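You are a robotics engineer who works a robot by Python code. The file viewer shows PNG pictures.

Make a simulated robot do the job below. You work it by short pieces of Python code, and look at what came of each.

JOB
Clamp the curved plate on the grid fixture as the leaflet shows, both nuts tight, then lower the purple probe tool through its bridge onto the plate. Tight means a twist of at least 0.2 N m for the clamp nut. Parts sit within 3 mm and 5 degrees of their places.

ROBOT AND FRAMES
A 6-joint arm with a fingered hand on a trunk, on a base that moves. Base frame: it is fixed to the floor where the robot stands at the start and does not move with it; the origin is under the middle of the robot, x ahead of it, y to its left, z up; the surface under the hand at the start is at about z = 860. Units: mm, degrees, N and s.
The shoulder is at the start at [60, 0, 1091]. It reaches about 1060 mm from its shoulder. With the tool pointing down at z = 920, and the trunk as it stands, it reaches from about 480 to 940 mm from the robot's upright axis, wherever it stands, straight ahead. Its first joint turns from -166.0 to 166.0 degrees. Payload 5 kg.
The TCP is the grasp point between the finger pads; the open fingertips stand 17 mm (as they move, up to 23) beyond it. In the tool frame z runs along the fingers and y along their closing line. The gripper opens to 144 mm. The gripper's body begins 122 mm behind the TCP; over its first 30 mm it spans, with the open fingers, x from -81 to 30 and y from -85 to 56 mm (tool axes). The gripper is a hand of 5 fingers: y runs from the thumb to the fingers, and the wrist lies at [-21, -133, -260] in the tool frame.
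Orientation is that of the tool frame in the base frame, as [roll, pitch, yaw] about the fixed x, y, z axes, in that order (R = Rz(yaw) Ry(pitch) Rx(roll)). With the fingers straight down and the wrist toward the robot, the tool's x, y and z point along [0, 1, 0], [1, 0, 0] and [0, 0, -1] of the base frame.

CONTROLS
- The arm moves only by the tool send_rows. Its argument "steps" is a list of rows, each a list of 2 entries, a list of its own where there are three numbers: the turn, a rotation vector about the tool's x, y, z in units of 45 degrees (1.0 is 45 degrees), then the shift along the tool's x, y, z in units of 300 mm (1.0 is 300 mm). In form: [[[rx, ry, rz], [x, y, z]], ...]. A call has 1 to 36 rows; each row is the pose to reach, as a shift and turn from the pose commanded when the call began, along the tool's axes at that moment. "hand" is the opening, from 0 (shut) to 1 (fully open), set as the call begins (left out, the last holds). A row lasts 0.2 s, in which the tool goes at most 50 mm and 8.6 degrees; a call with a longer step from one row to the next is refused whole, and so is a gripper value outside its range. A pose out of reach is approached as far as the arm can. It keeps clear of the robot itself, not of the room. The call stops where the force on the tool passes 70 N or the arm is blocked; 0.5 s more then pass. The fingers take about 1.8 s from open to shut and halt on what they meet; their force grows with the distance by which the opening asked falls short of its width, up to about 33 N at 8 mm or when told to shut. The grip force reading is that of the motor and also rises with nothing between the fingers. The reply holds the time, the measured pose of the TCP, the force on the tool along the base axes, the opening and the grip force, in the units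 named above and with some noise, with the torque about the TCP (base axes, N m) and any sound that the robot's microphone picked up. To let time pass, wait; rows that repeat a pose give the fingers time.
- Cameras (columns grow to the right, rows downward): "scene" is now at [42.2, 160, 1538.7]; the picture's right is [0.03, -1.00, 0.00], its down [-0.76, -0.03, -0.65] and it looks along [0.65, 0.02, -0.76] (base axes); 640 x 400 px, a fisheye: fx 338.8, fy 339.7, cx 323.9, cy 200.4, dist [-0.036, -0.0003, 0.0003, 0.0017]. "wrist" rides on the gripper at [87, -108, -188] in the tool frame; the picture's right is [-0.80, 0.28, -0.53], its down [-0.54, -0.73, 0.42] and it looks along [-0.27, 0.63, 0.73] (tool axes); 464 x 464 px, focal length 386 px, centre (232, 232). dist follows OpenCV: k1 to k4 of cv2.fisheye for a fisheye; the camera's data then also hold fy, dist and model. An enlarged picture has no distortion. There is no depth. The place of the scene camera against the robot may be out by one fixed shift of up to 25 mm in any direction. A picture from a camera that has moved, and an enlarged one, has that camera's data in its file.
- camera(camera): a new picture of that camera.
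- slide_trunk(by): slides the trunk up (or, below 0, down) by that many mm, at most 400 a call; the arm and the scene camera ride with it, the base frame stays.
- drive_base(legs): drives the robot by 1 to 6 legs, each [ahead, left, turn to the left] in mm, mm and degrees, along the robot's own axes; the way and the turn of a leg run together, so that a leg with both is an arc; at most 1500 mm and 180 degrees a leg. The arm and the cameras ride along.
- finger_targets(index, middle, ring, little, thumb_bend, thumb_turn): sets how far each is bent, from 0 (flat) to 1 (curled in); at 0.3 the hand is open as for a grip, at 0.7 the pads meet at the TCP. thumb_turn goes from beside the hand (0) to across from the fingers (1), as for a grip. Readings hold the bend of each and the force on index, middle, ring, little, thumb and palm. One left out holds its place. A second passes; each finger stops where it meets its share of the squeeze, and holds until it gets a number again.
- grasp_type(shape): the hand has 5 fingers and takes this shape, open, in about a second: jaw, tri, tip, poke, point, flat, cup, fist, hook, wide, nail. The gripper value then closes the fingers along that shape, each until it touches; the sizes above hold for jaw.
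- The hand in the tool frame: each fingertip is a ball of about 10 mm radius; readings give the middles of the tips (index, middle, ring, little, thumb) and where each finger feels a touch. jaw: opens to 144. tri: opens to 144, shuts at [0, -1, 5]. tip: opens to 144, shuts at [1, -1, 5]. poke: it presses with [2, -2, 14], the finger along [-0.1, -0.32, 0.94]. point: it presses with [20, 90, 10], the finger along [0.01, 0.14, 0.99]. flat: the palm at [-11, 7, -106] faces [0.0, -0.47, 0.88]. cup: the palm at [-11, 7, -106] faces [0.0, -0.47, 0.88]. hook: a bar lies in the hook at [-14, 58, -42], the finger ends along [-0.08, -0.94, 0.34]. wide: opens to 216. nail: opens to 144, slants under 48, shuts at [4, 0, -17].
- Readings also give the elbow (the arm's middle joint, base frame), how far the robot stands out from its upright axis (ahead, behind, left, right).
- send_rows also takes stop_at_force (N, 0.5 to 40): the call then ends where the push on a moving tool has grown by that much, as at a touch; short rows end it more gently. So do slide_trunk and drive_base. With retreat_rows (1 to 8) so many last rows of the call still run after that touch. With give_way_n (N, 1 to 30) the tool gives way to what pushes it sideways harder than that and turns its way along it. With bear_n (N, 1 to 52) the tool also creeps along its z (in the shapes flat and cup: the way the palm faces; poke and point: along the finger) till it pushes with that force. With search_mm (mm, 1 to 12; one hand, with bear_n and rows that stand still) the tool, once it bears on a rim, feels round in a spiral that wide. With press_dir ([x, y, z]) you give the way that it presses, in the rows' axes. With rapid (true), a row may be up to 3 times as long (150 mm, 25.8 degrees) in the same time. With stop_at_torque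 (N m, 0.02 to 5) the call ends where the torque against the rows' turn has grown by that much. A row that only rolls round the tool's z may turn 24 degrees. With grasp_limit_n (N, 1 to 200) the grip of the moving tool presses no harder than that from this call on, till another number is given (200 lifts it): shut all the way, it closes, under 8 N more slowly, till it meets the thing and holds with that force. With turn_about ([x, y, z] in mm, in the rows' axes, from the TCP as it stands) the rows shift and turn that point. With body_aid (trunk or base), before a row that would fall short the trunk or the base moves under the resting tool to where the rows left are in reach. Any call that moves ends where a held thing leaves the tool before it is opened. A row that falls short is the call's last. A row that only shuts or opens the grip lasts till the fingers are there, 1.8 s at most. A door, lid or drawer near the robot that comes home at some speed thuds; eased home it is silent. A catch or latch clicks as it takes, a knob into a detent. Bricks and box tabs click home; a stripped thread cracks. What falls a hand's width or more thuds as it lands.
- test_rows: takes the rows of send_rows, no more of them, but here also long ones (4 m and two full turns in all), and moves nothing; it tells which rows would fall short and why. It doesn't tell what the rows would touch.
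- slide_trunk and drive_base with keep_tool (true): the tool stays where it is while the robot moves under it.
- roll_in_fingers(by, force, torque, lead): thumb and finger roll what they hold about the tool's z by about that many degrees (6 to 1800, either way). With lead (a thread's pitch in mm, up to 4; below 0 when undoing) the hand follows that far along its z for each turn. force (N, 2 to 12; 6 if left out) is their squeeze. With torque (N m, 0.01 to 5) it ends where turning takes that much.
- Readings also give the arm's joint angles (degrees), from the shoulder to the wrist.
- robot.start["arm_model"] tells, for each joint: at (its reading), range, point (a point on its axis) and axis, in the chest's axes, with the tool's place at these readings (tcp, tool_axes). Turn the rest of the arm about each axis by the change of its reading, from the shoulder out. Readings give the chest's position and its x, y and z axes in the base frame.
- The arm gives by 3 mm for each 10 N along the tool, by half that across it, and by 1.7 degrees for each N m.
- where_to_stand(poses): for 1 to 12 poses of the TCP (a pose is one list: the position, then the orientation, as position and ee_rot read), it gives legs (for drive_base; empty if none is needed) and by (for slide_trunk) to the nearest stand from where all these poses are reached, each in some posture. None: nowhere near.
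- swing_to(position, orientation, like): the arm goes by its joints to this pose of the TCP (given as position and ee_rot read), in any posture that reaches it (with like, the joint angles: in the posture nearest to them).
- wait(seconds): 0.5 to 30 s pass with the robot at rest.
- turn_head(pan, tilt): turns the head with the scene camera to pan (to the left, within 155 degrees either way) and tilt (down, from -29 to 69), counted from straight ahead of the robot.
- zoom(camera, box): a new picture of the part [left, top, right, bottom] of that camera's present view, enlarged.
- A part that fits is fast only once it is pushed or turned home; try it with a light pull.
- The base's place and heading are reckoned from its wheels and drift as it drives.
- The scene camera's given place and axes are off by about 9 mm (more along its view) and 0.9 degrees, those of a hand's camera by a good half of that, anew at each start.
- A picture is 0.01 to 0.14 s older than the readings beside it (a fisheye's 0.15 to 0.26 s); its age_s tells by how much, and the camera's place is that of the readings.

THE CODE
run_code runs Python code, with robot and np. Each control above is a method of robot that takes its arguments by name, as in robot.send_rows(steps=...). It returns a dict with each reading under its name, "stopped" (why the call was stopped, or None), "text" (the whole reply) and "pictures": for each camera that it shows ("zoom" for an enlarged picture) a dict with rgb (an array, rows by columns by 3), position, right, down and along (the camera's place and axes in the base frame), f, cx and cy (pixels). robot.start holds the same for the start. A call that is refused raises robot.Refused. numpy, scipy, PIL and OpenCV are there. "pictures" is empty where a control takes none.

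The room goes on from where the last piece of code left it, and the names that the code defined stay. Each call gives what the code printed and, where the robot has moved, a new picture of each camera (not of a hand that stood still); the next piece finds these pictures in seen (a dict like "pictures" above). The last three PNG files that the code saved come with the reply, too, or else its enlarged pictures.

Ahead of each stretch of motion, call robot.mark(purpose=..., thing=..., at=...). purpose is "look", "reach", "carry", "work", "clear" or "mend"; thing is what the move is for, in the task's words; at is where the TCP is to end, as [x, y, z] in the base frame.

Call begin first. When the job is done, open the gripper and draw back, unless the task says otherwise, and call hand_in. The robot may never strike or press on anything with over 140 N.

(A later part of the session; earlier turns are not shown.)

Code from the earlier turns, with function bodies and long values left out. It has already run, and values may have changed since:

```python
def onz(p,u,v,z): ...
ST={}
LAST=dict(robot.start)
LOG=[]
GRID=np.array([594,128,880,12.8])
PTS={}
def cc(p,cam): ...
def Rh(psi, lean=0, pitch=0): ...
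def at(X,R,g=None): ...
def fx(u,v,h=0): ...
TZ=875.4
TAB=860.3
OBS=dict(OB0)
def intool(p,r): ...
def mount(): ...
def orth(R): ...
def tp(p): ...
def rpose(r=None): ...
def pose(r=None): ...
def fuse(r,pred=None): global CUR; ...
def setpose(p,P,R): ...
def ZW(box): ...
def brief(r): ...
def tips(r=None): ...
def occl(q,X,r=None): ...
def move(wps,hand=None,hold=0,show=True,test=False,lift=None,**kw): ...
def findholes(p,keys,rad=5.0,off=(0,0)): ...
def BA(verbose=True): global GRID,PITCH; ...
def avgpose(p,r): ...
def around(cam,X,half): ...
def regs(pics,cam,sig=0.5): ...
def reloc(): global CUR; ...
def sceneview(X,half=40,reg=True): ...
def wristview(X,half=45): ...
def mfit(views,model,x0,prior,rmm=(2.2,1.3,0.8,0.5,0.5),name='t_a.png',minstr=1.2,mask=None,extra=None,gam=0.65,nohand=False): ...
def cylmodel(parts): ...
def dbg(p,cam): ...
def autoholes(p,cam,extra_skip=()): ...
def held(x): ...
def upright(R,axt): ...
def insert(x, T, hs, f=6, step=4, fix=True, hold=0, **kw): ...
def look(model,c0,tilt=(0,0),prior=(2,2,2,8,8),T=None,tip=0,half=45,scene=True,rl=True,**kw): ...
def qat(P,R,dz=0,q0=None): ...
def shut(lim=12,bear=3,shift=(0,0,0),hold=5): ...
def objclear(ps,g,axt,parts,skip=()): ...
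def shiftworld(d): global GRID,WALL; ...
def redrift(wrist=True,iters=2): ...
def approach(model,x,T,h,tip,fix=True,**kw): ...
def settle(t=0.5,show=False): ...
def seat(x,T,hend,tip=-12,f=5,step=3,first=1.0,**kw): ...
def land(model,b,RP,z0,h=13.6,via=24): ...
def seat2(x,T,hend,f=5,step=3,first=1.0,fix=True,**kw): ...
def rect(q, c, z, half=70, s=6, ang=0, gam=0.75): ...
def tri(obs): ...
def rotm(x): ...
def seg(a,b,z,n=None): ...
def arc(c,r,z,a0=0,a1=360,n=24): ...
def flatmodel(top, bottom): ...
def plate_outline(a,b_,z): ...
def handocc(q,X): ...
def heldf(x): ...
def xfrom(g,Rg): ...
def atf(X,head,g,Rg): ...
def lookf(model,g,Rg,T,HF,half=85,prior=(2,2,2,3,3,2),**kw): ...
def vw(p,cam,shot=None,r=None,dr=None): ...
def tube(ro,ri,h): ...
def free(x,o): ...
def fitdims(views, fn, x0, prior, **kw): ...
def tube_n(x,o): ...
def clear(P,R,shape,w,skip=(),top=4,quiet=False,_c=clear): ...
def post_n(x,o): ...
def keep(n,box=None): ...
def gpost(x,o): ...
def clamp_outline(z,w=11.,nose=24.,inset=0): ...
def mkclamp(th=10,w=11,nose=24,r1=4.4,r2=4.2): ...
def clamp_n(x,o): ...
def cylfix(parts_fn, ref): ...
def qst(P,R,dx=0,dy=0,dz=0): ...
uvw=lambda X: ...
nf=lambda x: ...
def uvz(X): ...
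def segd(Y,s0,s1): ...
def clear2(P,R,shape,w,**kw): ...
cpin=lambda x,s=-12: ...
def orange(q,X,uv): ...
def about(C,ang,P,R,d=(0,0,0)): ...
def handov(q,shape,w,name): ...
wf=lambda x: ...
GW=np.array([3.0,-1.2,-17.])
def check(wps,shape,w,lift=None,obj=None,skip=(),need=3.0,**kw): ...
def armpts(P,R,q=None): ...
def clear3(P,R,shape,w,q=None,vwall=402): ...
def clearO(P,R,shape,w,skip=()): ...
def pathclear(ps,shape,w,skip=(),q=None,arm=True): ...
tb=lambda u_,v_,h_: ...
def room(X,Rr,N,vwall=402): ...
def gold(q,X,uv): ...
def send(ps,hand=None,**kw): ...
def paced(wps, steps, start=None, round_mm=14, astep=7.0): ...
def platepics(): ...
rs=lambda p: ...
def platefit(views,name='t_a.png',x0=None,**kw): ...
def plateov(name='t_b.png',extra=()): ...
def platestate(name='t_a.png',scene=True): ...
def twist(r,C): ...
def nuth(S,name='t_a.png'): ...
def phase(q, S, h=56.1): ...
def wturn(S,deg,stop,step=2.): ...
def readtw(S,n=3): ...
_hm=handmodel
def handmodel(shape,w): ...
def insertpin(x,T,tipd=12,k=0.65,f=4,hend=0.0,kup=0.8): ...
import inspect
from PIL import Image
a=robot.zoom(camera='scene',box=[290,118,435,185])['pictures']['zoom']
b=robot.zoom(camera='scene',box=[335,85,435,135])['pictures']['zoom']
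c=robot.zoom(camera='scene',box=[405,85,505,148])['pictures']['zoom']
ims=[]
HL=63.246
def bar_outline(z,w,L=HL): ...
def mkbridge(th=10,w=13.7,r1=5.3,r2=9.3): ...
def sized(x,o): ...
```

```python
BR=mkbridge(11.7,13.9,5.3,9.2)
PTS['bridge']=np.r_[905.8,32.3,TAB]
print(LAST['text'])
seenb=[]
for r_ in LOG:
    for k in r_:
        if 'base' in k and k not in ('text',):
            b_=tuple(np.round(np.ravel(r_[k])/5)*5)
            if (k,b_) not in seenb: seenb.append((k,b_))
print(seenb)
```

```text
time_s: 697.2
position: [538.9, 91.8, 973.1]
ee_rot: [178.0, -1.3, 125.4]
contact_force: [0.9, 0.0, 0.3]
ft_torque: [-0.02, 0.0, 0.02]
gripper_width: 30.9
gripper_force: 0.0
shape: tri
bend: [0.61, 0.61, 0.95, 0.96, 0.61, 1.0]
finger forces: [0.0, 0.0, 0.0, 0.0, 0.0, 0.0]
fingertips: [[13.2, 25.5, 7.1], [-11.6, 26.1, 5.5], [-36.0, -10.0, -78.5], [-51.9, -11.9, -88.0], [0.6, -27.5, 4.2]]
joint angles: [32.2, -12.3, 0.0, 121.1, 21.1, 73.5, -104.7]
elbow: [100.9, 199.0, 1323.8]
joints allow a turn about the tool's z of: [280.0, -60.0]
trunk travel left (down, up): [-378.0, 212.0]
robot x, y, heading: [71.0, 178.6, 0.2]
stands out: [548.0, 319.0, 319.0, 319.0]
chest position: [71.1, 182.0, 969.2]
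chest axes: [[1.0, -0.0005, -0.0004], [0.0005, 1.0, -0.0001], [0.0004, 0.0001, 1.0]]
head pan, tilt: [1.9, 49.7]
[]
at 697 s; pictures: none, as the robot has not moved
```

```python
print(LOG[-1].keys())
sb=[]
for r_ in LOG:
    b_=r_.get('robot x, y, heading'); c_=r_.get('chest position')
    if b_ is None: continue
    k=(round(b_[0]/8)*8,round(b_[1]/8)*8,round(b_[2]),round(c_[2]/20)*20)
    if not sb or sb[-1][1]!=k: sb.append((r_['time_s'],k))
print(sb)
q=cc(seen['scene'],'scene')
for uv in [(460,243),(572,214),(300,276),(100,300)]:
    X=onz(q,*uv,TAB); print(uv,X,uvw(X))
for uv in [(458,331),(133,377)]:
    X=onz(q,*uv,0); print('leg',uv,X,uvw(X))
print(uvw([71,178.6]),uvw([175,-110]))
```

```text
dict_keys(['stopped', 'text', 'time_s', 'position', 'ee_rot', 'contact_force', 'ft_torque', 'gripper_width', 'gripper_force', 'shape', 'bend', 'finger forces', 'fingertips', 'joint angles', 'elbow', "joints allow a turn about the tool's z of", 'trunk travel left (down, up)', 'robot x, y, heading', 'stands out', 'chest position', 'chest axes', 'head pan, tilt'])
[(0.9, (0, 0, 0, 1100)), (2.5, (96, 168, 0, 1100)), (4.7, (96, 168, 0, 1000)), (57.4, (96, 168, 0, 900)), (67.2, (32, 168, 0, 900)), (254.0, (32, 168, 0, 960)), (255.2, (72, 176, 0, 960))]
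(460, 243) [473.11  76.95 860.3 ] [  23.1  -130.72]
(572, 214) [ 552.34 -276.98  860.3 ] [ 385.78 -132.44]
(300, 276) [397.06 392.03 860.3 ] [-301.   -134.57]
(100, 300) [298.75 796.46 860.3 ] [-717.18 -140.19]
leg (458, 331) [ 569.86 -243.21    0.  ] [ 356.78 -107.83]
leg (133, 377) [ 248.77 1205.4     0.  ] [-1126.96   -97.68]
[-165.69 -500.03] [ 138.84 -463.02]
at 697 s; pictures: none, as the robot has not moved
```

```python
HB=GRID[3]+18.435
pk=at(np.r_[PTS['bridge'][:2],TAB+9.3],Rh(103.2,0,2.5),GW); pl=at(fx(0,0,53.3+9.3),Rh(HB+90,0,2.5),GW); plh=(pl[0]+[0,0,30],pl[1]); pkh=(pk[0]+[0,0,90],pk[1])
for bx,by,dz in [(175,-110,0),(175,-60,0),(190,-40,0),(190,-40,50),(200,-20,50),(200,0,50),(200,-60,50),(185,-80,50),(210,-40,50)]:
    d=(bx-71,by-178.6,dz); print((bx,by,dz),uvw([bx,by]).round(),qst(*pk,*d),qst(*pkh,*d),qst(*pl,*d),qst(*plh,*d))
for w in (28,40): print(clear2(*pk,'nail',w)[:3],clear2(*pkh,'nail',w)[:3],clear2(*pl,'nail',w)[:2],clearO(*pl,'nail',w))
for psi in range(-120,131,15):
    p_=at(np.r_[PTS['bush'][:2],TZ+9],Rh(psi,0,2.5),GW); print(psi,clearO(*p_,'nail',34,('bush','tray')),clear2(*p_,'nail',34)[0])
```

```text
(175, -110, 0) [ 139. -463.] [  -1.   56.   43.    2.  111. -141.    0.] [  -1.   59.   26.   -6.  128. -142.    0.] [ -16.    7.  107.    9.   96. -147.    0.] [ -16.    6.  105.    7.  101. -146.    0.]
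(175, -60, 0) [  90. -452.] [   3.   57.   42.   -0.  115. -146.    0.] [   3.   60.   24.  -10.  133. -148.    0.] [ -10.    6.  109.    5.  101. -153.    0.] [ -10.    4.  107.    3.  105. -153.    0.]
(190, -40, 0) [  74. -433.] [   5.   53.   49.    0.  113. -148.    0.] [   5.   53.   36.   -8.  128. -149.    0.] [  -7.    3.  113.    4.  102. -156.    0.] [  -7.    1.  110.    2.  106. -155.    0.]
(190, -40, 50) [  74. -433.] [   5.   55.   52.    3.  106. -149.    0.] [   5.   52.   45.   -3.  119. -149.    0.] [  -7.    6.  116.    8.   94. -156.    0.] [  -7.    4.  114.    6.   99. -156.    0.]
(200, -20, 50) [  57. -419.] [   7.   53.   56.    3.  106. -151.    0.] [   7.   50.   48.   -3.  118. -151.    0.] [  -5.    4.  118.    7.   95. -159.    0.] [  -5.    2.  116.    4.  100. -158.    0.]
(200, 0, 50) [  37. -414.] [   8.   54.   55.    2.  108. -152.    0.] [   8.   51.   47.   -4.  120. -153.    0.] [  -2.    4.  119.    5.   97. -161.    0.] [  -2.    2.  117.    2.  102. -161.    0.]
(200, -60, 50) [  96. -428.] [   4.   52.   57.    5.  103. -147.    0.] [   4.   49.   50.   -0.  114. -146.    0.] [ -10.    5.  118.   10.   92. -154.    0.] [ -10.    3.  115.    8.   96. -153.    0.]
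(185, -80, 50) [ 112. -447.] [   2.   55.   51.    5.  104. -145.    0.] [   2.   53.   43.   -1.  116. -144.    0.] [ -12.    8.  114.   11.   91. -152.    0.] [ -12.    6.  112.    9.   95. -151.    0.]
(210, -40, 50) [  78. -413.] [   5.   50.   60.    5.  103. -149.    0.] [   5.   47.   54.   -1.  114. -149.    0.] [  -8.    3.  120.    9.   93. -156.    0.] [  -8.    1.  118.    6.   98. -156.    0.]
[(25.9, 'table', 'mid1'), (36.0, 'wall', 'palm0'), (36.4, 'gridfoot', 'idx1')] [(36.0, 'wall', 'palm0'), (57.1, 'grid', 'palm0'), (99.0, 'table', 'idx0')] [(98.4, 'table', 'mid1'), (101.3, 'grid', 'lit0')] (-6.8, 'nutR', 'th0')
[(25.9, 'table', 'mid1'), (32.1, 'gridfoot', 'idx1'), (36.0, 'wall', 'palm0')] [(36.0, 'wall', 'palm0'), (57.1, 'grid', 'palm0'), (99.0, 'table', 'idx0')] [(98.4, 'table', 'mid1'), (101.3, 'grid', 'lit0')] (-7.0, 'nutR', 'th0')
-120 (11.0, 'probe', 'th0') (40.7, 'table', 'mid1')
-105 (18.0, 'clampL', 'idx1') (40.7, 'table', 'mid1')
-90 (1.4, 'clampL', 'idx1') (40.7, 'table', 'mid1')
-75 (-7.0, 'clampL', 'idx1') (40.7, 'table', 'mid1')
-60 (2.8, 'clampL', 'idx1') (40.7, 'table', 'mid1')
-45 (6.3, 'clampL', 'ring1') (40.7, 'table', 'mid1')
-30 (0.5, 'clampL', 'ring1') (40.7, 'table', 'mid1')
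-15 (-0.9, 'probe', 'idx2') (40.7, 'table', 'mid1')
0 (-10.0, 'probe', 'idx0') (40.7, 'table', 'mid1')
15 (-10.3, 'probe', 'idx1') (40.7, 'table', 'mid1')
30 (-11.2, 'probe', 'mid2') (40.7, 'table', 'mid1')
45 (-11.2, 'probe', 'mid2') (40.7, 'table', 'mid1')
60 (-11.2, 'probe', 'ring2') (40.7, 'table', 'mid1')
75 (-10.2, 'probe', 'ring1') (40.7, 'table', 'mid1')
90 (-9.8, 'probe', 'ring1') (40.7, 'table', 'mid1')
105 (-9.5, 'probe', 'ring0') (40.7, 'table', 'mid1')
120 (-9.5, 'probe', 'ring0') (40.7, 'table', 'mid1')
at 697 s; pictures: none, as the robot has not moved
```

```python
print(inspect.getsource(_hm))
N,C,Rr=handmodel('nail',28); X=pl[0]+C@pl[1].T; c0=fx(0,0,53.3); yb=np.array([np.cos(np.radians(HB+90)),np.sin(np.radians(HB+90)),0]); xb=np.array([np.cos(np.radians(HB)),np.sin(np.radians(HB)),0])
for n,x_,r_ in zip(N,X,Rr):
    if x_[2]-r_-c0[2]<32: print(n,round((x_-c0)@xb,1),round((x_-c0)@yb,1),round(x_[2]-c0[2],1),'r',round(r_,1),'low',round(x_[2]-c0[2]-r_,1))
print(OBS['nutR'],OBS['nutL'],OBS['studR'],GRID)
for r_ in LOG:
    if r_['shape']=='nail' and r_['gripper_width']>18 and r_['gripper_width']<45: print(r_['time_s'],r_['gripper_width'],r_['fingertips'][0],r_['fingertips'][4],r_['bend'],r_['finger forces'])
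```

```text
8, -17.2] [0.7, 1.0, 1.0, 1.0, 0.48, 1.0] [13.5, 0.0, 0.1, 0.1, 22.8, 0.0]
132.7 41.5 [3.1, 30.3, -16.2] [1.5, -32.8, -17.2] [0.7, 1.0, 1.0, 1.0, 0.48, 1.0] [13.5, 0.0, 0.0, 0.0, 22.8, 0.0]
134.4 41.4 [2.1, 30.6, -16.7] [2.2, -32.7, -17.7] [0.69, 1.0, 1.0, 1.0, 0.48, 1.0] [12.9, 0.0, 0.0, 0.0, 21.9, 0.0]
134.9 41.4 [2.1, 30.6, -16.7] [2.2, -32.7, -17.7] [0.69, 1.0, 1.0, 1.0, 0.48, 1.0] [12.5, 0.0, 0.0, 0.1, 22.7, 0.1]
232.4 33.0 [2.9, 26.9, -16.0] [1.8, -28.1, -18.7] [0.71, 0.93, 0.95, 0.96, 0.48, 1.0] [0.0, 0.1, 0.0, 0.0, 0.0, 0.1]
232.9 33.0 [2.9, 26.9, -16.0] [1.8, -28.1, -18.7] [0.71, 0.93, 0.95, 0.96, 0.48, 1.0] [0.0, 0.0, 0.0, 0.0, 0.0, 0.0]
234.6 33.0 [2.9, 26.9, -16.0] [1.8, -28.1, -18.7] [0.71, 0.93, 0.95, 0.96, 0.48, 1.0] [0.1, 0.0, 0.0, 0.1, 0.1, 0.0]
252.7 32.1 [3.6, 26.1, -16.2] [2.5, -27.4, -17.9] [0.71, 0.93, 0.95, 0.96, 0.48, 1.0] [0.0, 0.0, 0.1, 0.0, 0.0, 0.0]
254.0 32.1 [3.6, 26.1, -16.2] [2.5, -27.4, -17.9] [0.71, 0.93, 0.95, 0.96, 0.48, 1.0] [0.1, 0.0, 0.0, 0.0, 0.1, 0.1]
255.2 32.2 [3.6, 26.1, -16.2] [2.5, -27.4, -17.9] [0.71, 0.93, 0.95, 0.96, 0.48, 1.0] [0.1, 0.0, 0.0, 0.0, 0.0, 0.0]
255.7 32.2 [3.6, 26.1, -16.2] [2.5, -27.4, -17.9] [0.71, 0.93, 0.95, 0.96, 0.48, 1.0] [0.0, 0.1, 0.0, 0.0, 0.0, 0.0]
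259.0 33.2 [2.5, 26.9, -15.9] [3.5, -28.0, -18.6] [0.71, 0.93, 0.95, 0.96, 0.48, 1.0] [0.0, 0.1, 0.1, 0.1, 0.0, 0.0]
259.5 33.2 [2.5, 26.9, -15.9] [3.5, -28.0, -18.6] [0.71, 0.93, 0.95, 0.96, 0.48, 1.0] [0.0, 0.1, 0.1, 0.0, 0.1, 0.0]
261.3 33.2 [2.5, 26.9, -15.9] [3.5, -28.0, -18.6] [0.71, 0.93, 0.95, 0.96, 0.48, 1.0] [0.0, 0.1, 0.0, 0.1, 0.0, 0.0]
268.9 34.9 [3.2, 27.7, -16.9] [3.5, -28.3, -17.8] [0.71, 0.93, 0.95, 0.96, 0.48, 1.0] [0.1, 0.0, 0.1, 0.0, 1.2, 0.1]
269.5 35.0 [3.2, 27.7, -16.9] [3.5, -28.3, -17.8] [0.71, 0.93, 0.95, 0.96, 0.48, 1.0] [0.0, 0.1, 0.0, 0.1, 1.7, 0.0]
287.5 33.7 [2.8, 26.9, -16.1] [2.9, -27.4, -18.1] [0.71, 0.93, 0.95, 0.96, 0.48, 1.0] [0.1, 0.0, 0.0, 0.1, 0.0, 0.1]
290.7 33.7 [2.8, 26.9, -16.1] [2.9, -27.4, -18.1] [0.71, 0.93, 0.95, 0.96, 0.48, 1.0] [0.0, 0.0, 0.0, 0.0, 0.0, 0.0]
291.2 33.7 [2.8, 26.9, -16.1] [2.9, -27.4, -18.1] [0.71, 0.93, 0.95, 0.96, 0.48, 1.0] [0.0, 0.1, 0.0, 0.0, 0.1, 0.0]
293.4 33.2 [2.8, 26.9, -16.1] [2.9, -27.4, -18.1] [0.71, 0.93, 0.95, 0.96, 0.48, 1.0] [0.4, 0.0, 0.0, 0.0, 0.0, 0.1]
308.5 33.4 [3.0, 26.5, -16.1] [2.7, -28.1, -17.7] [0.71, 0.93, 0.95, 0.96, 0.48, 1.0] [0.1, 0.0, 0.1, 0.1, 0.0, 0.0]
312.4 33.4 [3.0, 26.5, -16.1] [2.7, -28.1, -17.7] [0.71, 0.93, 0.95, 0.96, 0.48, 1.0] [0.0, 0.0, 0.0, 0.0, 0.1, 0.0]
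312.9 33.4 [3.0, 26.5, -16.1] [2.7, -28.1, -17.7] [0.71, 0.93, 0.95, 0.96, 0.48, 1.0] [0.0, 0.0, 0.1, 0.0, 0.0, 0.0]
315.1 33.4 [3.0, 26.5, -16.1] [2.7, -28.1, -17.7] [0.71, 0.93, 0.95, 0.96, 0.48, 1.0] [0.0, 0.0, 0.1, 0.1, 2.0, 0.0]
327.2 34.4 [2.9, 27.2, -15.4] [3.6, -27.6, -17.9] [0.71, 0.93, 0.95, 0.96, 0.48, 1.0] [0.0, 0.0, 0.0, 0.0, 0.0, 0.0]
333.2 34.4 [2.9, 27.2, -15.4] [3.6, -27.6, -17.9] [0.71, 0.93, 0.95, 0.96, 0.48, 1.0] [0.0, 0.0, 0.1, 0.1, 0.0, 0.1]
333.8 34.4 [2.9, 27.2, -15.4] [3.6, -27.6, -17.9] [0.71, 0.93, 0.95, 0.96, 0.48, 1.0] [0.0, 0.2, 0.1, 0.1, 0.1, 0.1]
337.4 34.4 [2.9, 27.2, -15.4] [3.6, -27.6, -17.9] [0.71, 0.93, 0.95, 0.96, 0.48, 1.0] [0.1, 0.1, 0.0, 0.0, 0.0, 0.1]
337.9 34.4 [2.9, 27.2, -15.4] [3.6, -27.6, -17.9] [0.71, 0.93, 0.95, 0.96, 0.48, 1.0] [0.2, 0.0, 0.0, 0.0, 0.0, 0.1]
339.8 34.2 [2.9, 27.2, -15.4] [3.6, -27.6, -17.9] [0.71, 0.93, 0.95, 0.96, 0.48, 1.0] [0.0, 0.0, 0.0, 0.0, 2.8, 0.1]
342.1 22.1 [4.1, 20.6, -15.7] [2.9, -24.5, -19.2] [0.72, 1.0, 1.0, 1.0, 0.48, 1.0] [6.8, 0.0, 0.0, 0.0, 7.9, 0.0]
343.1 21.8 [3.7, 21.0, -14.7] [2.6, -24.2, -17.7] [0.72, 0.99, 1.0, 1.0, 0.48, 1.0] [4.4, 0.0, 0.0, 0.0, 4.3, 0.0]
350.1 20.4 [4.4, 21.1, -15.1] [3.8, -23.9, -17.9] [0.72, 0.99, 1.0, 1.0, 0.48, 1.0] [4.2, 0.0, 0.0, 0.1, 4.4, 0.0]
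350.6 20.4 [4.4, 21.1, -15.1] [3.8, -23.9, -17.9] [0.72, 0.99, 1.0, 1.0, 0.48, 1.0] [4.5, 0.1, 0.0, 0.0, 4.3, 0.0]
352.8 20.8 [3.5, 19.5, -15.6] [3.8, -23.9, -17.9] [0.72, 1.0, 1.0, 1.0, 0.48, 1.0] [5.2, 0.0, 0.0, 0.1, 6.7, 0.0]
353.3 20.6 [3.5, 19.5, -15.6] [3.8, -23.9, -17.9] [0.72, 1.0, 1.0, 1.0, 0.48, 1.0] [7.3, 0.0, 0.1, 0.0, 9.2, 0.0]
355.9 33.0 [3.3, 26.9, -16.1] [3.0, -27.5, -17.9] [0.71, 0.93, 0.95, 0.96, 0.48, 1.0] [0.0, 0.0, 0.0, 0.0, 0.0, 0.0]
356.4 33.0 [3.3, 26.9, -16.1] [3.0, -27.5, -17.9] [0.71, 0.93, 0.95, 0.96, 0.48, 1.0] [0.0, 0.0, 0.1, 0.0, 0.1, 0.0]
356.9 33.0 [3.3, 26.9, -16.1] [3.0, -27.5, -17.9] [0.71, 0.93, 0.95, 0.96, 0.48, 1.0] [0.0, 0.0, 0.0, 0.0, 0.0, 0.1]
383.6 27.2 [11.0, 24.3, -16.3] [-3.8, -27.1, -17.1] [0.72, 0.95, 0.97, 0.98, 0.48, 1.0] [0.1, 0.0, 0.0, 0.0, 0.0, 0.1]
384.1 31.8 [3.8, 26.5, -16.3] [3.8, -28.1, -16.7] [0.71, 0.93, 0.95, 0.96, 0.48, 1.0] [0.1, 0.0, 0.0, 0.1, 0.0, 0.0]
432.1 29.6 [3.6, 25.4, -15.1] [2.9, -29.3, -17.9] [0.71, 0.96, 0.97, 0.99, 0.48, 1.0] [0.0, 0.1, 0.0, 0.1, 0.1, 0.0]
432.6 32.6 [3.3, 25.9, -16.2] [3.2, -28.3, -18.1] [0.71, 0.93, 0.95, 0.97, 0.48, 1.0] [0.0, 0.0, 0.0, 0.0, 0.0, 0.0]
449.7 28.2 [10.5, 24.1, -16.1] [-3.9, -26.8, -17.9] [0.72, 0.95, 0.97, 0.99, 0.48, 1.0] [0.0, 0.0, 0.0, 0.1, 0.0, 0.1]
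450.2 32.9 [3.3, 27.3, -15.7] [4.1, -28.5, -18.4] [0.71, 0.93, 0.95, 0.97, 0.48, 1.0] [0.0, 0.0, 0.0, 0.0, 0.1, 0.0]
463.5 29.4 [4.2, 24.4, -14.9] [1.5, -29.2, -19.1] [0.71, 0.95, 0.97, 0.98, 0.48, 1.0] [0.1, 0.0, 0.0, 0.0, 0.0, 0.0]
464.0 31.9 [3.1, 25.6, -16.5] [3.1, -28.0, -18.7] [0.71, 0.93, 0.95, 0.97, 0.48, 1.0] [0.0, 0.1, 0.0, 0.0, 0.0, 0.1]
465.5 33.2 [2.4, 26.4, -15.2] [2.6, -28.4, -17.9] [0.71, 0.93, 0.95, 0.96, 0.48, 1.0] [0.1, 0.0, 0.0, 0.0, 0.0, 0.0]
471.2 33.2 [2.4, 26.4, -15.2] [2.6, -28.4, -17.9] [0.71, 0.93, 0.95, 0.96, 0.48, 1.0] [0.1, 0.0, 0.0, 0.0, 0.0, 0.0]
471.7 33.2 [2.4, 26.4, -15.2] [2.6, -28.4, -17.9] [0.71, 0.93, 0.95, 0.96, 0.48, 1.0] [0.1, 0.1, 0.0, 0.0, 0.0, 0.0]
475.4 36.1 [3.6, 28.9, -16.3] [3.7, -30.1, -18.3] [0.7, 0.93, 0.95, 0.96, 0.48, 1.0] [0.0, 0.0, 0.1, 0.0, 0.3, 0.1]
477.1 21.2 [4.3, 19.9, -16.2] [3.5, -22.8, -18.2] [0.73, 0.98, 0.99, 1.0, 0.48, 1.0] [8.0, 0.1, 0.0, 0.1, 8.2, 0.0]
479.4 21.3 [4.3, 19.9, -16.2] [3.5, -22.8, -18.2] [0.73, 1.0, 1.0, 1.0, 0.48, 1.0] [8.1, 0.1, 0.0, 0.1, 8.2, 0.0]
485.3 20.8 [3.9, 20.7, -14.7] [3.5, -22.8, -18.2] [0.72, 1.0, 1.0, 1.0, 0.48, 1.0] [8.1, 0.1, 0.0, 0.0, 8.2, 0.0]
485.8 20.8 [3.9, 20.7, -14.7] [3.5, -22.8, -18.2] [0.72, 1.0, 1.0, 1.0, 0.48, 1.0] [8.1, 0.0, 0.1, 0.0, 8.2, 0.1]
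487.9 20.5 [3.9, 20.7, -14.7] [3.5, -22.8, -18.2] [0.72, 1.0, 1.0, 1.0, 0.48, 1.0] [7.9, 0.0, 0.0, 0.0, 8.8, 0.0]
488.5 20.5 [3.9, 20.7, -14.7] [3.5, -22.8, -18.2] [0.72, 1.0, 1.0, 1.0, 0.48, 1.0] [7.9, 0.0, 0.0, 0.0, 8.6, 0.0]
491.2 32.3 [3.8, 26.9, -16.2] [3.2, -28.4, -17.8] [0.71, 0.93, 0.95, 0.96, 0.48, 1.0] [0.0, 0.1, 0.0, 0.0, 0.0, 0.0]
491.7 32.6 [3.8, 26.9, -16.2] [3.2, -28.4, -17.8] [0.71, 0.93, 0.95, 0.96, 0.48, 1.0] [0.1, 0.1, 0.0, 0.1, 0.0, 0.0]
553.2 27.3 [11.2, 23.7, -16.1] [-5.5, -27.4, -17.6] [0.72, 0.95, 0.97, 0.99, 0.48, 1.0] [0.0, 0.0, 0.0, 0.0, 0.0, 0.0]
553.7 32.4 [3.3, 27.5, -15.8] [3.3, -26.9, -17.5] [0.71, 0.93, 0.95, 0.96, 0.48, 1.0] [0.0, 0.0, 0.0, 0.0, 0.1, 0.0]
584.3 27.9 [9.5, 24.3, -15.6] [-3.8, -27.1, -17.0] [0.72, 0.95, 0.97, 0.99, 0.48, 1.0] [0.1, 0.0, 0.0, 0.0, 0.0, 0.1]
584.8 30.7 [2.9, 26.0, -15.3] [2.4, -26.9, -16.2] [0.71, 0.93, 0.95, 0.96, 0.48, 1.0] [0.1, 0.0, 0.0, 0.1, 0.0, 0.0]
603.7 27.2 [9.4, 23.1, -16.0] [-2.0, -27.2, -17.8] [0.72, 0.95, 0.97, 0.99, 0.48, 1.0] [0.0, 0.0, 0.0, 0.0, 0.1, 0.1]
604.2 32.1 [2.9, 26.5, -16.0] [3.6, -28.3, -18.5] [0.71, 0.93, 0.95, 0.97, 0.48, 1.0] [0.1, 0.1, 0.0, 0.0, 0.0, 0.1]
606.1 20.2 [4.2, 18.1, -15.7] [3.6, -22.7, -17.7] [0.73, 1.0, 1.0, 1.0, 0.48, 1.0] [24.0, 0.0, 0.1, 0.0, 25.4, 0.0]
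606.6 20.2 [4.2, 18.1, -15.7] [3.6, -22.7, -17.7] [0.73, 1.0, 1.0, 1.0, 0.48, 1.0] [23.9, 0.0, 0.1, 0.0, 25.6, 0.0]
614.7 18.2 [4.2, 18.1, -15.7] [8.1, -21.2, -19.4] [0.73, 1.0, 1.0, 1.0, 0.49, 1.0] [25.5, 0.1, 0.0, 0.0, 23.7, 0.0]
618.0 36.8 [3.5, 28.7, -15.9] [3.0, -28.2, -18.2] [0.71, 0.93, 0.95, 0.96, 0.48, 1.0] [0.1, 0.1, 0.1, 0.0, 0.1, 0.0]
at 697 s; pictures: none, as the robot has not moved
```

```python
for n,x_,r_ in zip(N,X,Rr):
    if x_[2]-r_-c0[2]<32: print(n,round((x_-c0)@xb,1),round((x_-c0)@yb,1),round(x_[2]-c0[2],1),'r',round(r_,1),'low',round(x_[2]-c0[2]-r_,1))
print(OBS['nutR'],OBS['nutL'],OBS['studR'],GRID)
for s_ in (0,-10,-15,-20,-25,15,20,25):
    o=[]
    for pit in (2.5,5,8):
        p_=at(fx(0,0,53.3+9.3)+xb*s_,Rh(HB+90,0,pit),GW); o.append((clearO(*p_,'nail',28),clearO(*p_,'nail',38)))
    print(s_,o)
```

```text
idx0 -0.0 25.2 9.9 r 10.0 low -0.1
idx0 -0.0 29.0 11.0 r 10.0 low 1.0
idx0 -0.0 32.8 12.1 r 10.0 low 2.1
idx0 0.0 36.6 13.1 r 10.0 low 3.1
idx0 0.0 40.4 14.2 r 10.0 low 4.2
idx0 -0.0 44.1 15.3 r 10.0 low 5.3
idx0 -0.0 47.9 16.4 r 10.0 low 6.4
idx1 -0.0 47.9 16.4 r 10.0 low 6.4
idx1 -0.3 51.3 21.6 r 10.2 low 11.4
idx1 -0.5 54.8 26.7 r 10.3 low 16.4
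idx1 -0.8 58.2 31.9 r 10.5 low 21.4
idx1 -1.0 61.6 37.0 r 10.7 low 26.3
idx1 -1.3 65.0 42.2 r 10.8 low 31.3
th0 -0.0 -23.3 9.3 r 11.0 low -1.7
th0 0.2 -28.5 9.4 r 11.4 low -2.0
th0 0.3 -33.7 9.5 r 11.8 low -2.3
th0 0.5 -38.9 9.6 r 12.2 low -2.6
th0 0.7 -44.0 9.7 r 12.7 low -3.0
th0 0.8 -49.2 9.8 r 13.1 low -3.3
th0 1.0 -54.4 9.9 r 13.5 low -3.6
th1 1.0 -54.4 9.9 r 13.5 low -3.6
th1 1.0 -55.9 19.0 r 14.1 low 5.0
th1 1.0 -57.4 28.1 r 14.7 low 13.5
th1 1.0 -59.0 37.3 r 15.2 low 22.0
th1 1.0 -60.5 46.4 r 15.8 low 30.5
mid0 16.7 6.3 39.2 r 9.1 low 30.1
mid0 17.0 8.8 35.2 r 9.0 low 26.2
mid1 17.0 8.8 35.2 r 9.0 low 26.2
mid1 17.2 15.2 35.4 r 9.2 low 26.2
mid1 17.3 21.5 35.6 r 9.5 low 26.1
mid1 17.5 27.9 35.8 r 9.8 low 26.0
mid1 17.7 34.3 36.0 r 10.0 low 26.0
mid1 17.8 40.7 36.2 r 10.2 low 25.9
mid1 18.0 47.1 36.4 r 10.5 low 25.9
mid2 18.0 47.1 36.4 r 10.5 low 25.9
ring1 41.0 42.8 42.2 r 10.5 low 31.7
ring2 41.0 42.8 42.2 r 10.5 low 31.7
(array([628.27,  74.6 ]), 14, np.float64(936.0327144080022)) (array([562.51, 182.66]), 14, np.float64(936.0327144080022)) (array([628.27,  74.6 ]), 4, np.float64(934.0327144080022)) [595.39 128.63 879.53  12.89]
0 [((-6.8, 'nutR', 'th0'), (-7.0, 'nutR', 'th0')), ((-9.1, 'nutR', 'th0'), (-9.6, 'nutR', 'th0')), ((-12.0, 'nutR', 'th0'), (-12.7, 'nutR', 'th0'))]
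-10 [((-6.8, 'nutR', 'th0'), (-7.0, 'nutR', 'th0')), ((-9.1, 'nutR', 'th0'), (-9.6, 'nutR', 'th0')), ((-12.0, 'nutR', 'th0'), (-12.7, 'nutR', 'th0'))]
-15 [((-6.3, 'nutR', 'th0'), (-7.0, 'nutR', 'th0')), ((-8.4, 'nutR', 'th0'), (-9.5, 'nutR', 'th0')), ((-10.4, 'nutR', 'th0'), (-12.5, 'nutR', 'th0'))]
-20 [((-3.8, 'nutR', 'th0'), (-5.0, 'nutR', 'th0')), ((-5.3, 'nutR', 'th0'), (-6.8, 'nutR', 'th0')), ((-6.3, 'nutR', 'th0'), (-8.0, 'nutR', 'th0'))]
-25 [((-0.1, 'nutR', 'th0'), (-1.3, 'nutR', 'th0')), ((-1.1, 'nutR', 'th0'), (-2.5, 'nutR', 'th0')), ((-1.8, 'nutR', 'th0'), (-3.1, 'nutR', 'th0'))]
15 [((-5.5, 'nutR', 'th0'), (-6.5, 'nutR', 'th0')), ((-7.4, 'nutR', 'th0'), (-8.9, 'nutR', 'th0')), ((-8.9, 'nutR', 'th0'), (-10.9, 'nutR', 'th0'))]
20 [((-2.4, 'nutR', 'th0'), (-3.7, 'nutR', 'th0')), ((-3.7, 'nutR', 'th0'), (-5.2, 'nutR', 'th0')), ((-4.5, 'nutR', 'th0'), (-6.1, 'nutR', 'th0'))]
25 [((1.6, 'nutR', 'th0'), (0.4, 'nutR', 'th0')), ((0.7, 'nutR', 'th0'), (-0.6, 'nutR', 'th0')), ((0.1, 'nutR', 'th0'), (-1.2, 'nutR', 'th0'))]
at 697 s; pictures: none, as the robot has not moved
```

```python
for r_ in LOG:
    if r_['shape']=='nail' and 'touch' in r_:
        print(r_['time_s'],round(r_['position'][2],1),np.round(r_['ee_rot'][:2],1),r_['gripper_width'],r_['contact_force'][2],r_['fingertips'][0],r_['fingertips'][4],r_['touch'][0],r_['touch'][4],r_['finger forces'][0],r_['finger forces'][4])
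print([ (r_['time_s'],[l for l in r_['text'].split('\n') if l.startswith('touch')]) for r_ in LOG if r_['shape']=='nail' and 'touch' in r_['text'] and 'touch' not in r_][:70])
```

```text
4, -19.0, -18.2] [9.2, 5.4, -8.0] [9.7, -13.4, -8.3] 11.3 9.3
123.1 856.0 [177.8   6. ] 49.8 5.2 [1.9, 31.3, -14.9] [1.2, -33.5, -16.0] [2.0, 23.8, -15.0] [4.4, -27.0, -10.9] 4.0 12.0
124.2 855.2 [178.1   6. ] 41.2 1.0 [1.5, 30.8, -16.1] [1.5, -32.8, -17.2] [1.5, 23.9, -16.4] [2.4, -25.8, -10.0] 15.0 21.5
125.1 863.5 [177.9   6. ] 41.1 -0.5 [1.5, 30.8, -16.1] [1.5, -32.8, -17.2] [1.4, 23.6, -15.8] [3.4, -26.4, -10.1] 13.8 20.1
125.6 863.1 [177.9   6. ] 41.1 0.3 [1.5, 30.8, -16.1] [1.5, -32.8, -17.2] [2.7, 23.9, -16.2] [3.0, -26.1, -9.6] 13.8 20.2
130.2 942.5 [178.5   6.9] 41.5 -0.7 [3.1, 30.3, -16.2] [1.5, -32.8, -17.2] [3.3, 23.8, -16.8] [3.1, -26.4, -10.2] 13.5 22.7
130.7 942.7 [178.5   6.9] 41.5 -1.9 [3.1, 30.3, -16.2] [1.5, -32.8, -17.2] [3.5, 24.5, -17.3] [3.2, -26.6, -9.6] 13.5 22.7
132.2 898.7 [179.3   5.3] 41.5 -1.7 [3.1, 30.3, -16.2] [1.5, -32.8, -17.2] [3.0, 24.5, -16.6] [2.2, -26.1, -10.1] 13.5 22.8
132.7 898.8 [179.3   5.3] 41.5 -2.4 [3.1, 30.3, -16.2] [1.5, -32.8, -17.2] [3.2, 23.6, -17.5] [3.3, -26.8, -9.7] 13.5 22.8
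134.4 887.0 [179.2   5.3] 41.4 0.6 [2.1, 30.6, -16.7] [2.2, -32.7, -17.7] [0.8, 24.0, -16.1] [2.5, -25.7, -10.8] 12.9 21.9
134.9 886.9 [179.2   5.3] 41.4 0.4 [2.1, 30.6, -16.7] [2.2, -32.7, -17.7] [2.3, 24.2, -16.3] [3.2, -26.4, -10.8] 12.5 22.7
237.2 854.0 [177.1   0.1] 15.5 2.9 [4.8, 16.0, -15.8] [3.3, -20.9, -17.8] [3.3, 8.8, -13.4] [2.5, -13.0, -13.8] 12.0 11.7
238.2 862.1 [177.1   0.1] 14.9 -1.4 [4.8, 16.0, -15.8] [2.8, -21.7, -18.0] [2.5, 9.1, -14.1] [1.7, -13.3, -13.9] 10.0 10.1
243.9 930.2 [178.6  -1.3] 14.8 -0.3 [4.8, 16.0, -15.8] [3.8, -20.8, -17.2] [2.7, 8.8, -13.1] [1.9, -13.0, -13.3] 10.0 9.8
244.4 930.3 [178.6  -1.3] 14.8 -0.4 [4.8, 16.0, -15.8] [3.8, -20.8, -17.2] [2.5, 8.9, -13.4] [2.6, -12.6, -13.1] 9.9 9.8
247.1 907.2 [179.2  -1.5] 14.1 0.2 [3.7, 16.9, -15.7] [2.6, -20.9, -19.0] [-0.2, 9.1, -9.6] [-1.2, -12.9, -9.5] 9.5 10.9
247.6 907.4 [179.2  -1.5] 14.1 0.2 [3.7, 16.9, -15.7] [3.1, -21.0, -17.1] [-0.7, 8.4, -9.3] [0.1, -12.7, -9.5] 9.4 10.4
249.5 905.0 [179.   -1.6] 13.9 0.3 [3.7, 16.9, -15.7] [3.8, -21.5, -17.9] [1.0, 8.7, -8.7] [-0.7, -12.9, -9.1] 10.9 11.1
250.0 905.0 [179.   -1.6] 13.9 0.3 [3.7, 16.9, -15.7] [3.8, -21.5, -17.9] [0.5, 9.3, -8.7] [0.2, -12.9, -8.7] 10.9 10.9
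264.0 858.1 [177.   6.] 14.4 2.5 [5.0, 15.7, -16.5] [2.7, -20.4, -18.1] [1.8, 9.3, -9.2] [0.1, -12.6, -9.4] 11.6 12.0
265.1 864.5 [177.1   5.9] 12.9 -1.5 [5.0, 15.7, -16.5] [2.7, -20.4, -18.1] [0.1, 8.4, -8.1] [-2.8, -13.8, -6.8] 10.6 10.6
266.7 859.6 [177.    2.2] 12.8 0.5 [5.0, 15.7, -16.5] [2.7, -20.4, -18.1] [-0.4, 8.3, -7.8] [-1.6, -12.8, -8.3] 11.8 11.6
268.9 854.7 [176.9   1.7] 34.9 0.3 [3.2, 27.7, -16.9] [3.5, -28.3, -17.8] None [2.6, -28.0, -6.1] 0.1 1.2
269.5 854.7 [176.9   1.7] 35.0 2.6 [3.2, 27.7, -16.9] [3.5, -28.3, -17.8] None [4.3, -28.1, -6.4] 0.0 1.7
271.2 853.9 [177.    1.6] 16.0 2.3 [3.6, 15.9, -16.4] [2.6, -21.0, -18.3] [3.2, 9.4, -14.4] [2.1, -13.0, -13.7] 11.5 12.4
272.5 862.0 [176.9   1.7] 15.6 -1.3 [5.0, 16.3, -16.3] [2.6, -21.0, -18.3] [3.0, 8.7, -14.4] [1.6, -12.9, -15.0] 11.2 11.2
276.6 929.5 [178.1   0.2] 15.5 -0.9 [5.0, 16.3, -16.3] [2.6, -21.0, -18.3] [2.5, 9.1, -13.8] [2.9, -13.4, -15.3] 11.1 11.0
277.1 929.6 [178.1   0.2] 15.5 -1.0 [5.0, 16.3, -16.3] [2.6, -21.0, -18.3] [2.7, 8.7, -13.8] [2.7, -12.7, -14.5] 11.0 11.1
278.8 927.9 [176.7   1.8] 15.5 -0.7 [5.0, 16.3, -16.3] [2.6, -21.8, -18.7] [3.3, 8.0, -14.2] [2.4, -13.0, -14.0] 11.6 11.9
279.3 928.0 [176.7   1.9] 15.5 -0.3 [5.0, 16.3, -16.3] [2.6, -21.8, -18.7] [2.5, 8.8, -14.7] [1.8, -13.1, -14.4] 11.6 11.9
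281.3 909.7 [176.8   1.8] 14.8 -1.7 [4.0, 15.8, -15.3] [3.8, -20.8, -17.4] [2.3, 8.8, -13.9] [1.4, -13.3, -13.9] 11.8 11.8
281.8 909.8 [176.7   1.8] 14.7 -1.4 [4.0, 15.8, -15.3] [3.8, -20.8, -17.4] [2.9, 8.9, -13.7] [1.5, -13.2, -14.2] 11.7 11.6
284.4 900.5 [176.7   1.9] 14.8 1.8 [4.0, 15.8, -15.3] [2.5, -20.8, -18.1] [3.5, 8.8, -14.3] [2.0, -12.7, -12.7] 11.9 12.9
284.9 900.5 [176.8   1.9] 14.8 1.6 [4.0, 15.8, -15.3] [2.5, -20.8, -18.1] [2.9, 8.6, -14.2] [2.6, -13.2, -12.7] 11.9 12.9
293.4 856.8 [177.5   9.9] 33.2 0.6 [2.8, 26.9, -16.1] [2.9, -27.4, -18.1] [8.2, 21.4, -5.1] None 0.4 0.0
295.9 857.0 [177.7   9.8] 13.3 2.7 [4.0, 15.5, -16.1] [3.0, -20.7, -18.1] [6.3, 7.9, -9.7] [5.9, -13.4, -8.5] 4.3 4.8
296.9 863.7 [177.7   9.8] 11.2 0.1 [3.8, 15.5, -14.8] [4.3, -20.3, -18.1] [7.1, 8.9, -5.9] [7.0, -12.6, -6.9] 7.4 7.1
300.8 935.1 [174.3   9.1] 10.6 -0.1 [5.4, 15.1, -14.4] [3.0, -19.6, -17.3] [7.4, 8.8, -6.2] [7.7, -13.0, -7.8] 8.3 7.9
301.3 935.2 [174.3   9.2] 10.1 -0.3 [5.0, 14.3, -14.4] [4.7, -19.4, -18.0] [7.8, 8.7, -5.9] [8.5, -13.3, -7.3] 7.7 7.8
302.7 933.5 [174.4   9.2] 10.1 1.3 [5.0, 14.3, -14.4] [4.7, -19.4, -18.0] [7.3, 8.2, -4.7] [7.7, -12.4, -6.9] 9.0 8.2
303.2 933.5 [174.4   9.2] 10.1 1.1 [5.0, 14.3, -14.4] [4.7, -19.4, -18.0] [8.0, 8.2, -5.8] [7.6, -13.1, -7.1] 9.0 8.2
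305.2 914.6 [174.4   9.1] 10.0 0.9 [5.5, 15.0, -15.4] [4.7, -19.4, -18.0] [7.7, 8.9, -6.0] [7.8, -13.0, -7.4] 9.4 8.6
305.7 914.6 [174.4   9.1] 10.0 0.4 [5.5, 15.0, -15.4] [4.7, -19.4, -18.0] [8.2, 8.8, -6.3] [8.1, -13.3, -7.3] 9.2 8.8
315.1 855.0 [177.6  -0.2] 33.4 2.0 [3.0, 26.5, -16.1] [2.7, -28.1, -17.7] None [2.5, -28.0, -7.0] 0.0 2.0
317.4 854.8 [177.5  -0.2] 14.1 3.4 [4.3, 15.2, -15.6] [3.5, -20.9, -18.1] [5.0, 7.7, -10.7] [1.9, -13.6, -9.1] 4.8 4.3
318.5 859.9 [177.5  -0.2] 12.1 -0.7 [4.3, 15.0, -15.3] [3.5, -20.9, -18.1] [1.8, 7.9, -8.4] [2.4, -13.4, -6.8] 7.2 6.9
322.0 933.8 [171.4  -1.4] 10.8 0.1 [4.3, 15.0, -15.3] [3.0, -19.9, -16.5] [1.3, 9.3, -6.6] [3.0, -12.8, -7.6] 8.0 7.7
322.5 933.7 [171.4  -1.4] 10.8 -0.8 [4.3, 15.0, -15.3] [3.0, -19.9, -16.5] [1.8, 9.3, -7.9] [2.9, -12.8, -7.2] 7.9 7.8
324.9 912.3 [173.6  -3.3] 10.8 -0.2 [4.3, 15.0, -15.3] [3.0, -19.9, -16.5] [1.6, 9.0, -6.8] [2.8, -13.5, -7.4] 8.1 7.9
325.4 912.5 [173.6  -3.3] 10.8 -0.2 [4.3, 15.0, -15.3] [3.0, -19.9, -16.5] [1.9, 8.8, -7.7] [2.9, -13.4, -7.3] 8.0 7.8
339.8 855.1 [176.4 -15.9] 34.2 2.6 [2.9, 27.2, -15.4] [3.6, -27.6, -17.9] None [-3.7, -32.1, -8.2] 0.0 2.8
342.1 853.4 [176.5 -16. ] 22.1 2.5 [4.1, 20.6, -15.7] [2.9, -24.5, -19.2] [2.8, 13.9, -15.8] [3.1, -17.2, -15.7] 6.8 7.9
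343.1 862.5 [176.3 -15.9] 21.8 -0.9 [3.7, 21.0, -14.7] [2.6, -24.2, -17.7] [2.7, 12.6, -16.8] [4.4, -15.0, -17.1] 4.4 4.3
350.1 929.7 [174.2 -15.9] 20.4 -1.3 [4.4, 21.1, -15.1] [3.8, -23.9, -17.9] [3.5, 12.8, -16.3] [5.2, -15.3, -16.8] 4.2 4.4
350.6 929.7 [174.2 -15.9] 20.4 -0.2 [4.4, 21.1, -15.1] [3.8, -23.9, -17.9] [2.8, 12.4, -16.2] [4.8, -15.3, -17.8] 4.5 4.3
352.8 921.6 [173.6 -13.8] 20.8 -0.2 [3.5, 19.5, -15.6] [3.8, -23.9, -17.9] [2.8, 12.2, -16.2] [4.7, -14.5, -17.4] 5.2 6.7
353.3 921.6 [173.6 -13.8] 20.6 -1.2 [3.5, 19.5, -15.6] [3.8, -23.9, -17.9] [3.3, 12.4, -16.1] [4.2, -14.7, -17.1] 7.3 9.2
477.1 855.7 [176.5 -15.1] 21.2 -0.6 [4.3, 19.9, -16.2] [3.5, -22.8, -18.2] [2.9, 11.4, -16.1] [3.9, -14.2, -17.5] 8.0 8.2
479.4 896.8 [176.5 -15.1] 21.3 -0.7 [4.3, 19.9, -16.2] [3.5, -22.8, -18.2] [3.5, 12.3, -16.1] [3.5, -14.6, -16.5] 8.1 8.2
485.3 932.7 [175.1 -15.5] 20.8 -0.9 [3.9, 20.7, -14.7] [3.5, -22.8, -18.2] [3.1, 12.7, -16.2] [2.5, -14.1, -16.6] 8.1 8.2
485.8 933.0 [175.1 -15.5] 20.8 -0.4 [3.9, 20.7, -14.7] [3.5, -22.8, -18.2] [3.4, 12.7, -15.7] [3.4, -14.1, -17.4] 8.1 8.2
487.9 921.5 [175.1 -15.5] 20.5 -0.8 [3.9, 20.7, -14.7] [3.5, -22.8, -18.2] [3.8, 12.9, -15.9] [2.3, -14.3, -16.9] 7.9 8.8
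488.5 921.5 [175.1 -15.5] 20.5 -0.8 [3.9, 20.7, -14.7] [3.5, -22.8, -18.2] [3.4, 12.9, -15.3] [2.0, -14.1, -16.6] 7.9 8.6
606.1 912.3 [179.1  -0.4] 20.2 -0.5 [4.2, 18.1, -15.7] [3.6, -22.7, -17.7] [3.7, 12.5, -16.2] [2.8, -14.3, -18.3] 24.0 25.4
606.6 912.3 [179.1  -0.4] 20.2 -0.6 [4.2, 18.1, -15.7] [3.6, -22.7, -17.7] [3.4, 12.2, -15.9] [3.1, -15.2, -18.0] 23.9 25.6
614.7 913.7 [179.   -0.2] 18.2 -0.7 [4.2, 18.1, -15.7] [8.1, -21.2, -19.4] [2.0, 11.6, -16.5] [4.7, -13.4, -18.5] 25.5 23.7
615.2 913.7 [179.   0.] 17.9 0.1 [4.2, 18.1, -15.7] [7.2, -20.6, -19.0] [1.5, 12.1, -15.8] [5.3, -14.1, -19.2] 25.5 24.9
[]
at 697 s; pictures: none, as the robot has not moved
```

```python
for r_ in LOG:
    if r_['shape']!='nail' and 'touch' in r_:
        t_=r_['touch']; f_=r_['fingertips']
        d_=[np.round(np.array(t_[k])-f_[k],1).tolist() if t_[k] is not None else None for k in (0,1,4)]
        if any(a is not None and abs(a[2])>2.5 for a in d_) or r_['shape']=='tri': print(r_['time_s'],r_['shape'],round(r_['position'][2],1),r_['gripper_width'],r_['contact_force'][2],d_,[r_['finger forces'][k] for k in (0,1,4)])
print()
for r_ in LOG:
    if r_['shape']=='tri' and 'touch' not in r_: print(r_['time_s'],r_['gripper_width'],[r_['fingertips'][k] for k in (0,1,4)])
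```

```text
13.6 tip 893.0 32.7 0.9 [None, None, [5.7, -4.8, 12.8]] [0.1, 0.0, 1.9]
15.2 tip 893.6 23.4 1.6 [[1.6, 0.9, 12.8], None, [-0.3, 10.4, 0.3]] [3.4, 0.0, 1.8]
18.0 tip 894.0 22.0 2.8 [[2.4, 2.6, 11.0], None, [0.1, 8.9, 0.7]] [3.3, 0.0, 3.4]
21.4 tip 894.0 12.2 2.3 [[1.5, -6.2, 2.5], None, [1.2, 8.2, 2.6]] [8.5, 0.0, 7.4]
625.6 tri 936.5 16.1 0.2 [[-4.9, -5.0, -0.1], [4.9, -6.0, 0.0], [0.0, 7.7, 0.5]] [14.4, 13.2, 27.7]
626.1 tri 936.5 16.0 0.3 [[-4.8, -4.8, 0.2], [4.7, -5.7, 0.5], [0.0, 7.8, 0.5]] [14.3, 13.2, 27.8]
627.8 tri 935.4 15.1 0.3 [[-4.5, -4.4, -0.4], [3.8, -4.8, 0.0], [1.8, 8.7, 0.6]] [17.7, 15.7, 29.3]
628.3 tri 935.4 15.2 0.3 [[-3.4, -5.6, -0.2], [4.7, -5.6, 0.1], [0.8, 7.9, -0.3]] [19.7, 14.8, 29.7]
630.9 tri 937.2 8.7 0.5 [[-4.5, -5.6, 1.5], [0.8, -6.2, -0.1], [-6.7, -7.8, 6.2]] [9.2, 15.2, 19.9]
631.4 tri 936.8 5.2 0.0 [None, [3.0, -6.6, 0.0], None] [0.0, 13.5, 0.0]
638.8 tri 934.2 16.8 -0.6 [[-3.7, -6.0, -0.1], [5.0, -4.8, -0.4], [-1.4, 7.6, 0.6]] [14.5, 15.1, 30.6]
640.7 tri 934.2 16.2 -0.1 [[-3.2, -5.9, 0.0], [5.4, -5.7, 0.9], [2.5, 7.4, -0.3]] [15.6, 15.3, 31.6]
641.2 tri 934.2 16.2 0.4 [[-2.6, -6.6, -0.1], [4.6, -5.3, 0.3], [1.2, 9.5, 0.6]] [16.1, 14.7, 31.6]
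641.7 tri 934.3 16.2 0.2 [[-3.0, -5.6, 0.6], [3.9, -7.1, 0.5], [0.6, 8.8, -0.7]] [18.1, 14.0, 32.0]
642.8 tri 934.5 16.2 -0.3 [[-2.9, -4.5, -0.4], [4.3, -6.7, 0.4], [1.4, 9.1, 0.0]] [19.7, 14.7, 33.1]
643.3 tri 934.6 15.8 -1.1 [[-4.1, -4.9, -0.2], [4.7, -6.7, 0.8], [1.7, 9.3, 1.2]] [19.5, 13.6, 31.9]
643.9 tri 934.8 15.2 -0.4 [[-5.1, -5.3, 0.4], [4.4, -4.9, -0.1], [2.0, 6.7, -0.3]] [21.4, 14.0, 33.9]
644.4 tri 934.8 15.2 -0.4 [[-3.2, -5.8, -0.8], [5.3, -4.2, 0.3], [2.4, 7.1, -0.6]] [22.1, 14.5, 34.4]
655.6 tri 934.8 16.8 -0.8 [[-3.2, -4.5, -0.1], [3.9, -4.6, 0.4], [-0.5, 8.6, 0.6]] [12.2, 16.7, 25.1]
657.4 tri 934.3 15.8 0.4 [[-2.9, -4.8, 0.2], [3.1, -5.2, 0.4], [0.5, 6.8, 1.1]] [16.1, 18.9, 31.9]
657.9 tri 934.3 15.7 -0.2 [[-3.1, -6.0, 1.2], [2.5, -5.3, 0.2], [2.5, 7.1, 0.1]] [16.3, 16.6, 31.8]
658.8 tri 936.0 15.3 0.1 [[-5.2, -4.7, 0.2], [5.7, -3.9, -0.1], [2.9, 8.8, 0.1]] [20.5, 16.6, 30.3]
659.3 tri 934.5 15.2 -0.6 [[-3.3, -6.0, -0.7], [6.0, -3.6, 0.0], [1.5, 6.9, 0.5]] [21.8, 19.7, 31.3]
670.3 tri 919.4 7.4 1.0 [[-3.8, -6.8, 0.5], [7.5, -5.0, -1.0], [0.5, 9.7, -0.3]] [6.7, 3.4, 8.9]
674.0 tri 939.3 6.6 -0.7 [[-5.0, -6.8, -0.2], [6.3, -4.5, -0.8], [0.7, 8.9, -0.2]] [8.6, 4.8, 10.0]
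674.5 tri 939.6 6.6 -0.4 [[-4.5, -5.3, -0.4], [7.5, -4.6, -1.2], [1.6, 9.1, -0.5]] [8.6, 4.5, 10.0]
676.8 tri 923.4 6.6 1.8 [[-5.0, -5.9, 0.2], [7.2, -4.2, -0.3], [0.5, 8.8, 0.7]] [9.0, 4.2, 10.2]
677.3 tri 923.4 6.6 1.6 [[-4.4, -5.5, -0.1], [7.5, -4.3, -1.3], [0.7, 8.0, -0.4]] [9.2, 4.2, 10.2]
687.4 tri 923.5 8.2 0.5 [[-4.6, -6.4, -1.3], [5.7, -4.2, -0.2], [1.3, 8.3, 0.9]] [5.4, 4.6, 8.4]
691.5 tri 946.1 7.7 -0.8 [[-4.4, -5.6, -0.3], [4.8, -5.3, 0.1], [1.7, 7.5, 1.5]] [7.2, 5.3, 9.7]
692.0 tri 946.5 7.7 -0.9 [[-4.4, -6.0, 0.1], [5.6, -5.3, -0.3], [1.3, 8.2, 1.0]] [7.1, 5.3, 9.6]
694.0 tri 928.6 7.7 2.9 [[-3.8, -6.2, -0.2], [5.1, -5.4, -1.1], [2.1, 8.5, -0.5]] [7.9, 5.1, 9.7]
694.5 tri 928.7 7.2 2.1 [[-4.5, -5.9, -0.4], [5.7, -4.9, 0.0], [1.9, 8.8, 0.1]] [8.7, 5.1, 9.7]

618.9 136.8 [[11.3, 80.8, 4.0], [-13.3, 75.4, 7.1], [1.4, -81.1, 3.3]]
621.0 39.3 [[11.3, 27.8, 5.1], [-11.1, 29.0, 4.7], [-0.3, -30.6, 5.3]]
621.5 37.8 [[11.8, 29.6, 5.8], [-12.4, 28.7, 5.9], [-0.3, -30.6, 5.3]]
623.3 36.8 [[11.8, 29.6, 5.8], [-12.2, 28.9, 6.2], [-0.3, -30.6, 5.3]]
634.1 39.2 [[12.2, 29.9, 5.0], [-11.7, 30.1, 5.7], [-0.2, -30.5, 4.3]]
634.6 39.2 [[12.2, 29.9, 5.0], [-11.7, 30.1, 5.7], [-0.2, -30.5, 4.3]]
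636.4 39.2 [[12.2, 29.9, 5.0], [-11.7, 30.1, 5.7], [-0.2, -30.5, 4.3]]
648.7 38.4 [[12.8, 29.1, 4.3], [-13.2, 29.6, 5.5], [0.2, -30.8, 5.2]]
650.7 38.4 [[12.8, 29.1, 4.3], [-13.2, 29.6, 5.5], [0.2, -30.8, 5.2]]
651.2 38.4 [[12.8, 29.1, 4.3], [-13.2, 29.6, 5.5], [0.2, -30.8, 5.2]]
653.1 38.4 [[12.8, 29.1, 4.3], [-13.2, 29.6, 5.5], [0.2, -30.8, 5.2]]
662.1 37.1 [[11.5, 27.2, 6.3], [-11.9, 29.2, 5.2], [0.0, -30.6, 3.7]]
664.8 31.0 [[12.4, 26.1, 5.3], [-11.6, 25.9, 5.8], [0.3, -25.8, 4.2]]
665.3 31.0 [[12.4, 26.1, 5.3], [-11.6, 25.9, 5.8], [0.3, -25.8, 4.2]]
667.4 31.0 [[12.4, 26.1, 5.3], [-11.6, 25.9, 5.8], [0.3, -25.8, 4.2]]
680.1 32.0 [[12.3, 25.3, 5.0], [-12.7, 26.5, 4.7], [0.4, -26.8, 3.7]]
682.8 32.0 [[12.3, 25.3, 5.0], [-12.7, 26.5, 4.7], [0.4, -26.8, 3.7]]
683.3 32.0 [[12.3, 25.3, 5.0], [-12.7, 26.5, 4.7], [0.4, -26.8, 3.7]]
685.0 32.0 [[12.3, 25.3, 5.0], [-12.7, 26.5, 4.7], [0.4, -26.8, 3.7]]
697.2 30.9 [[13.2, 25.5, 7.1], [-11.6, 26.1, 5.5], [0.6, -27.5, 4.2]]
at 697 s; pictures: none, as the robot has not moved
```

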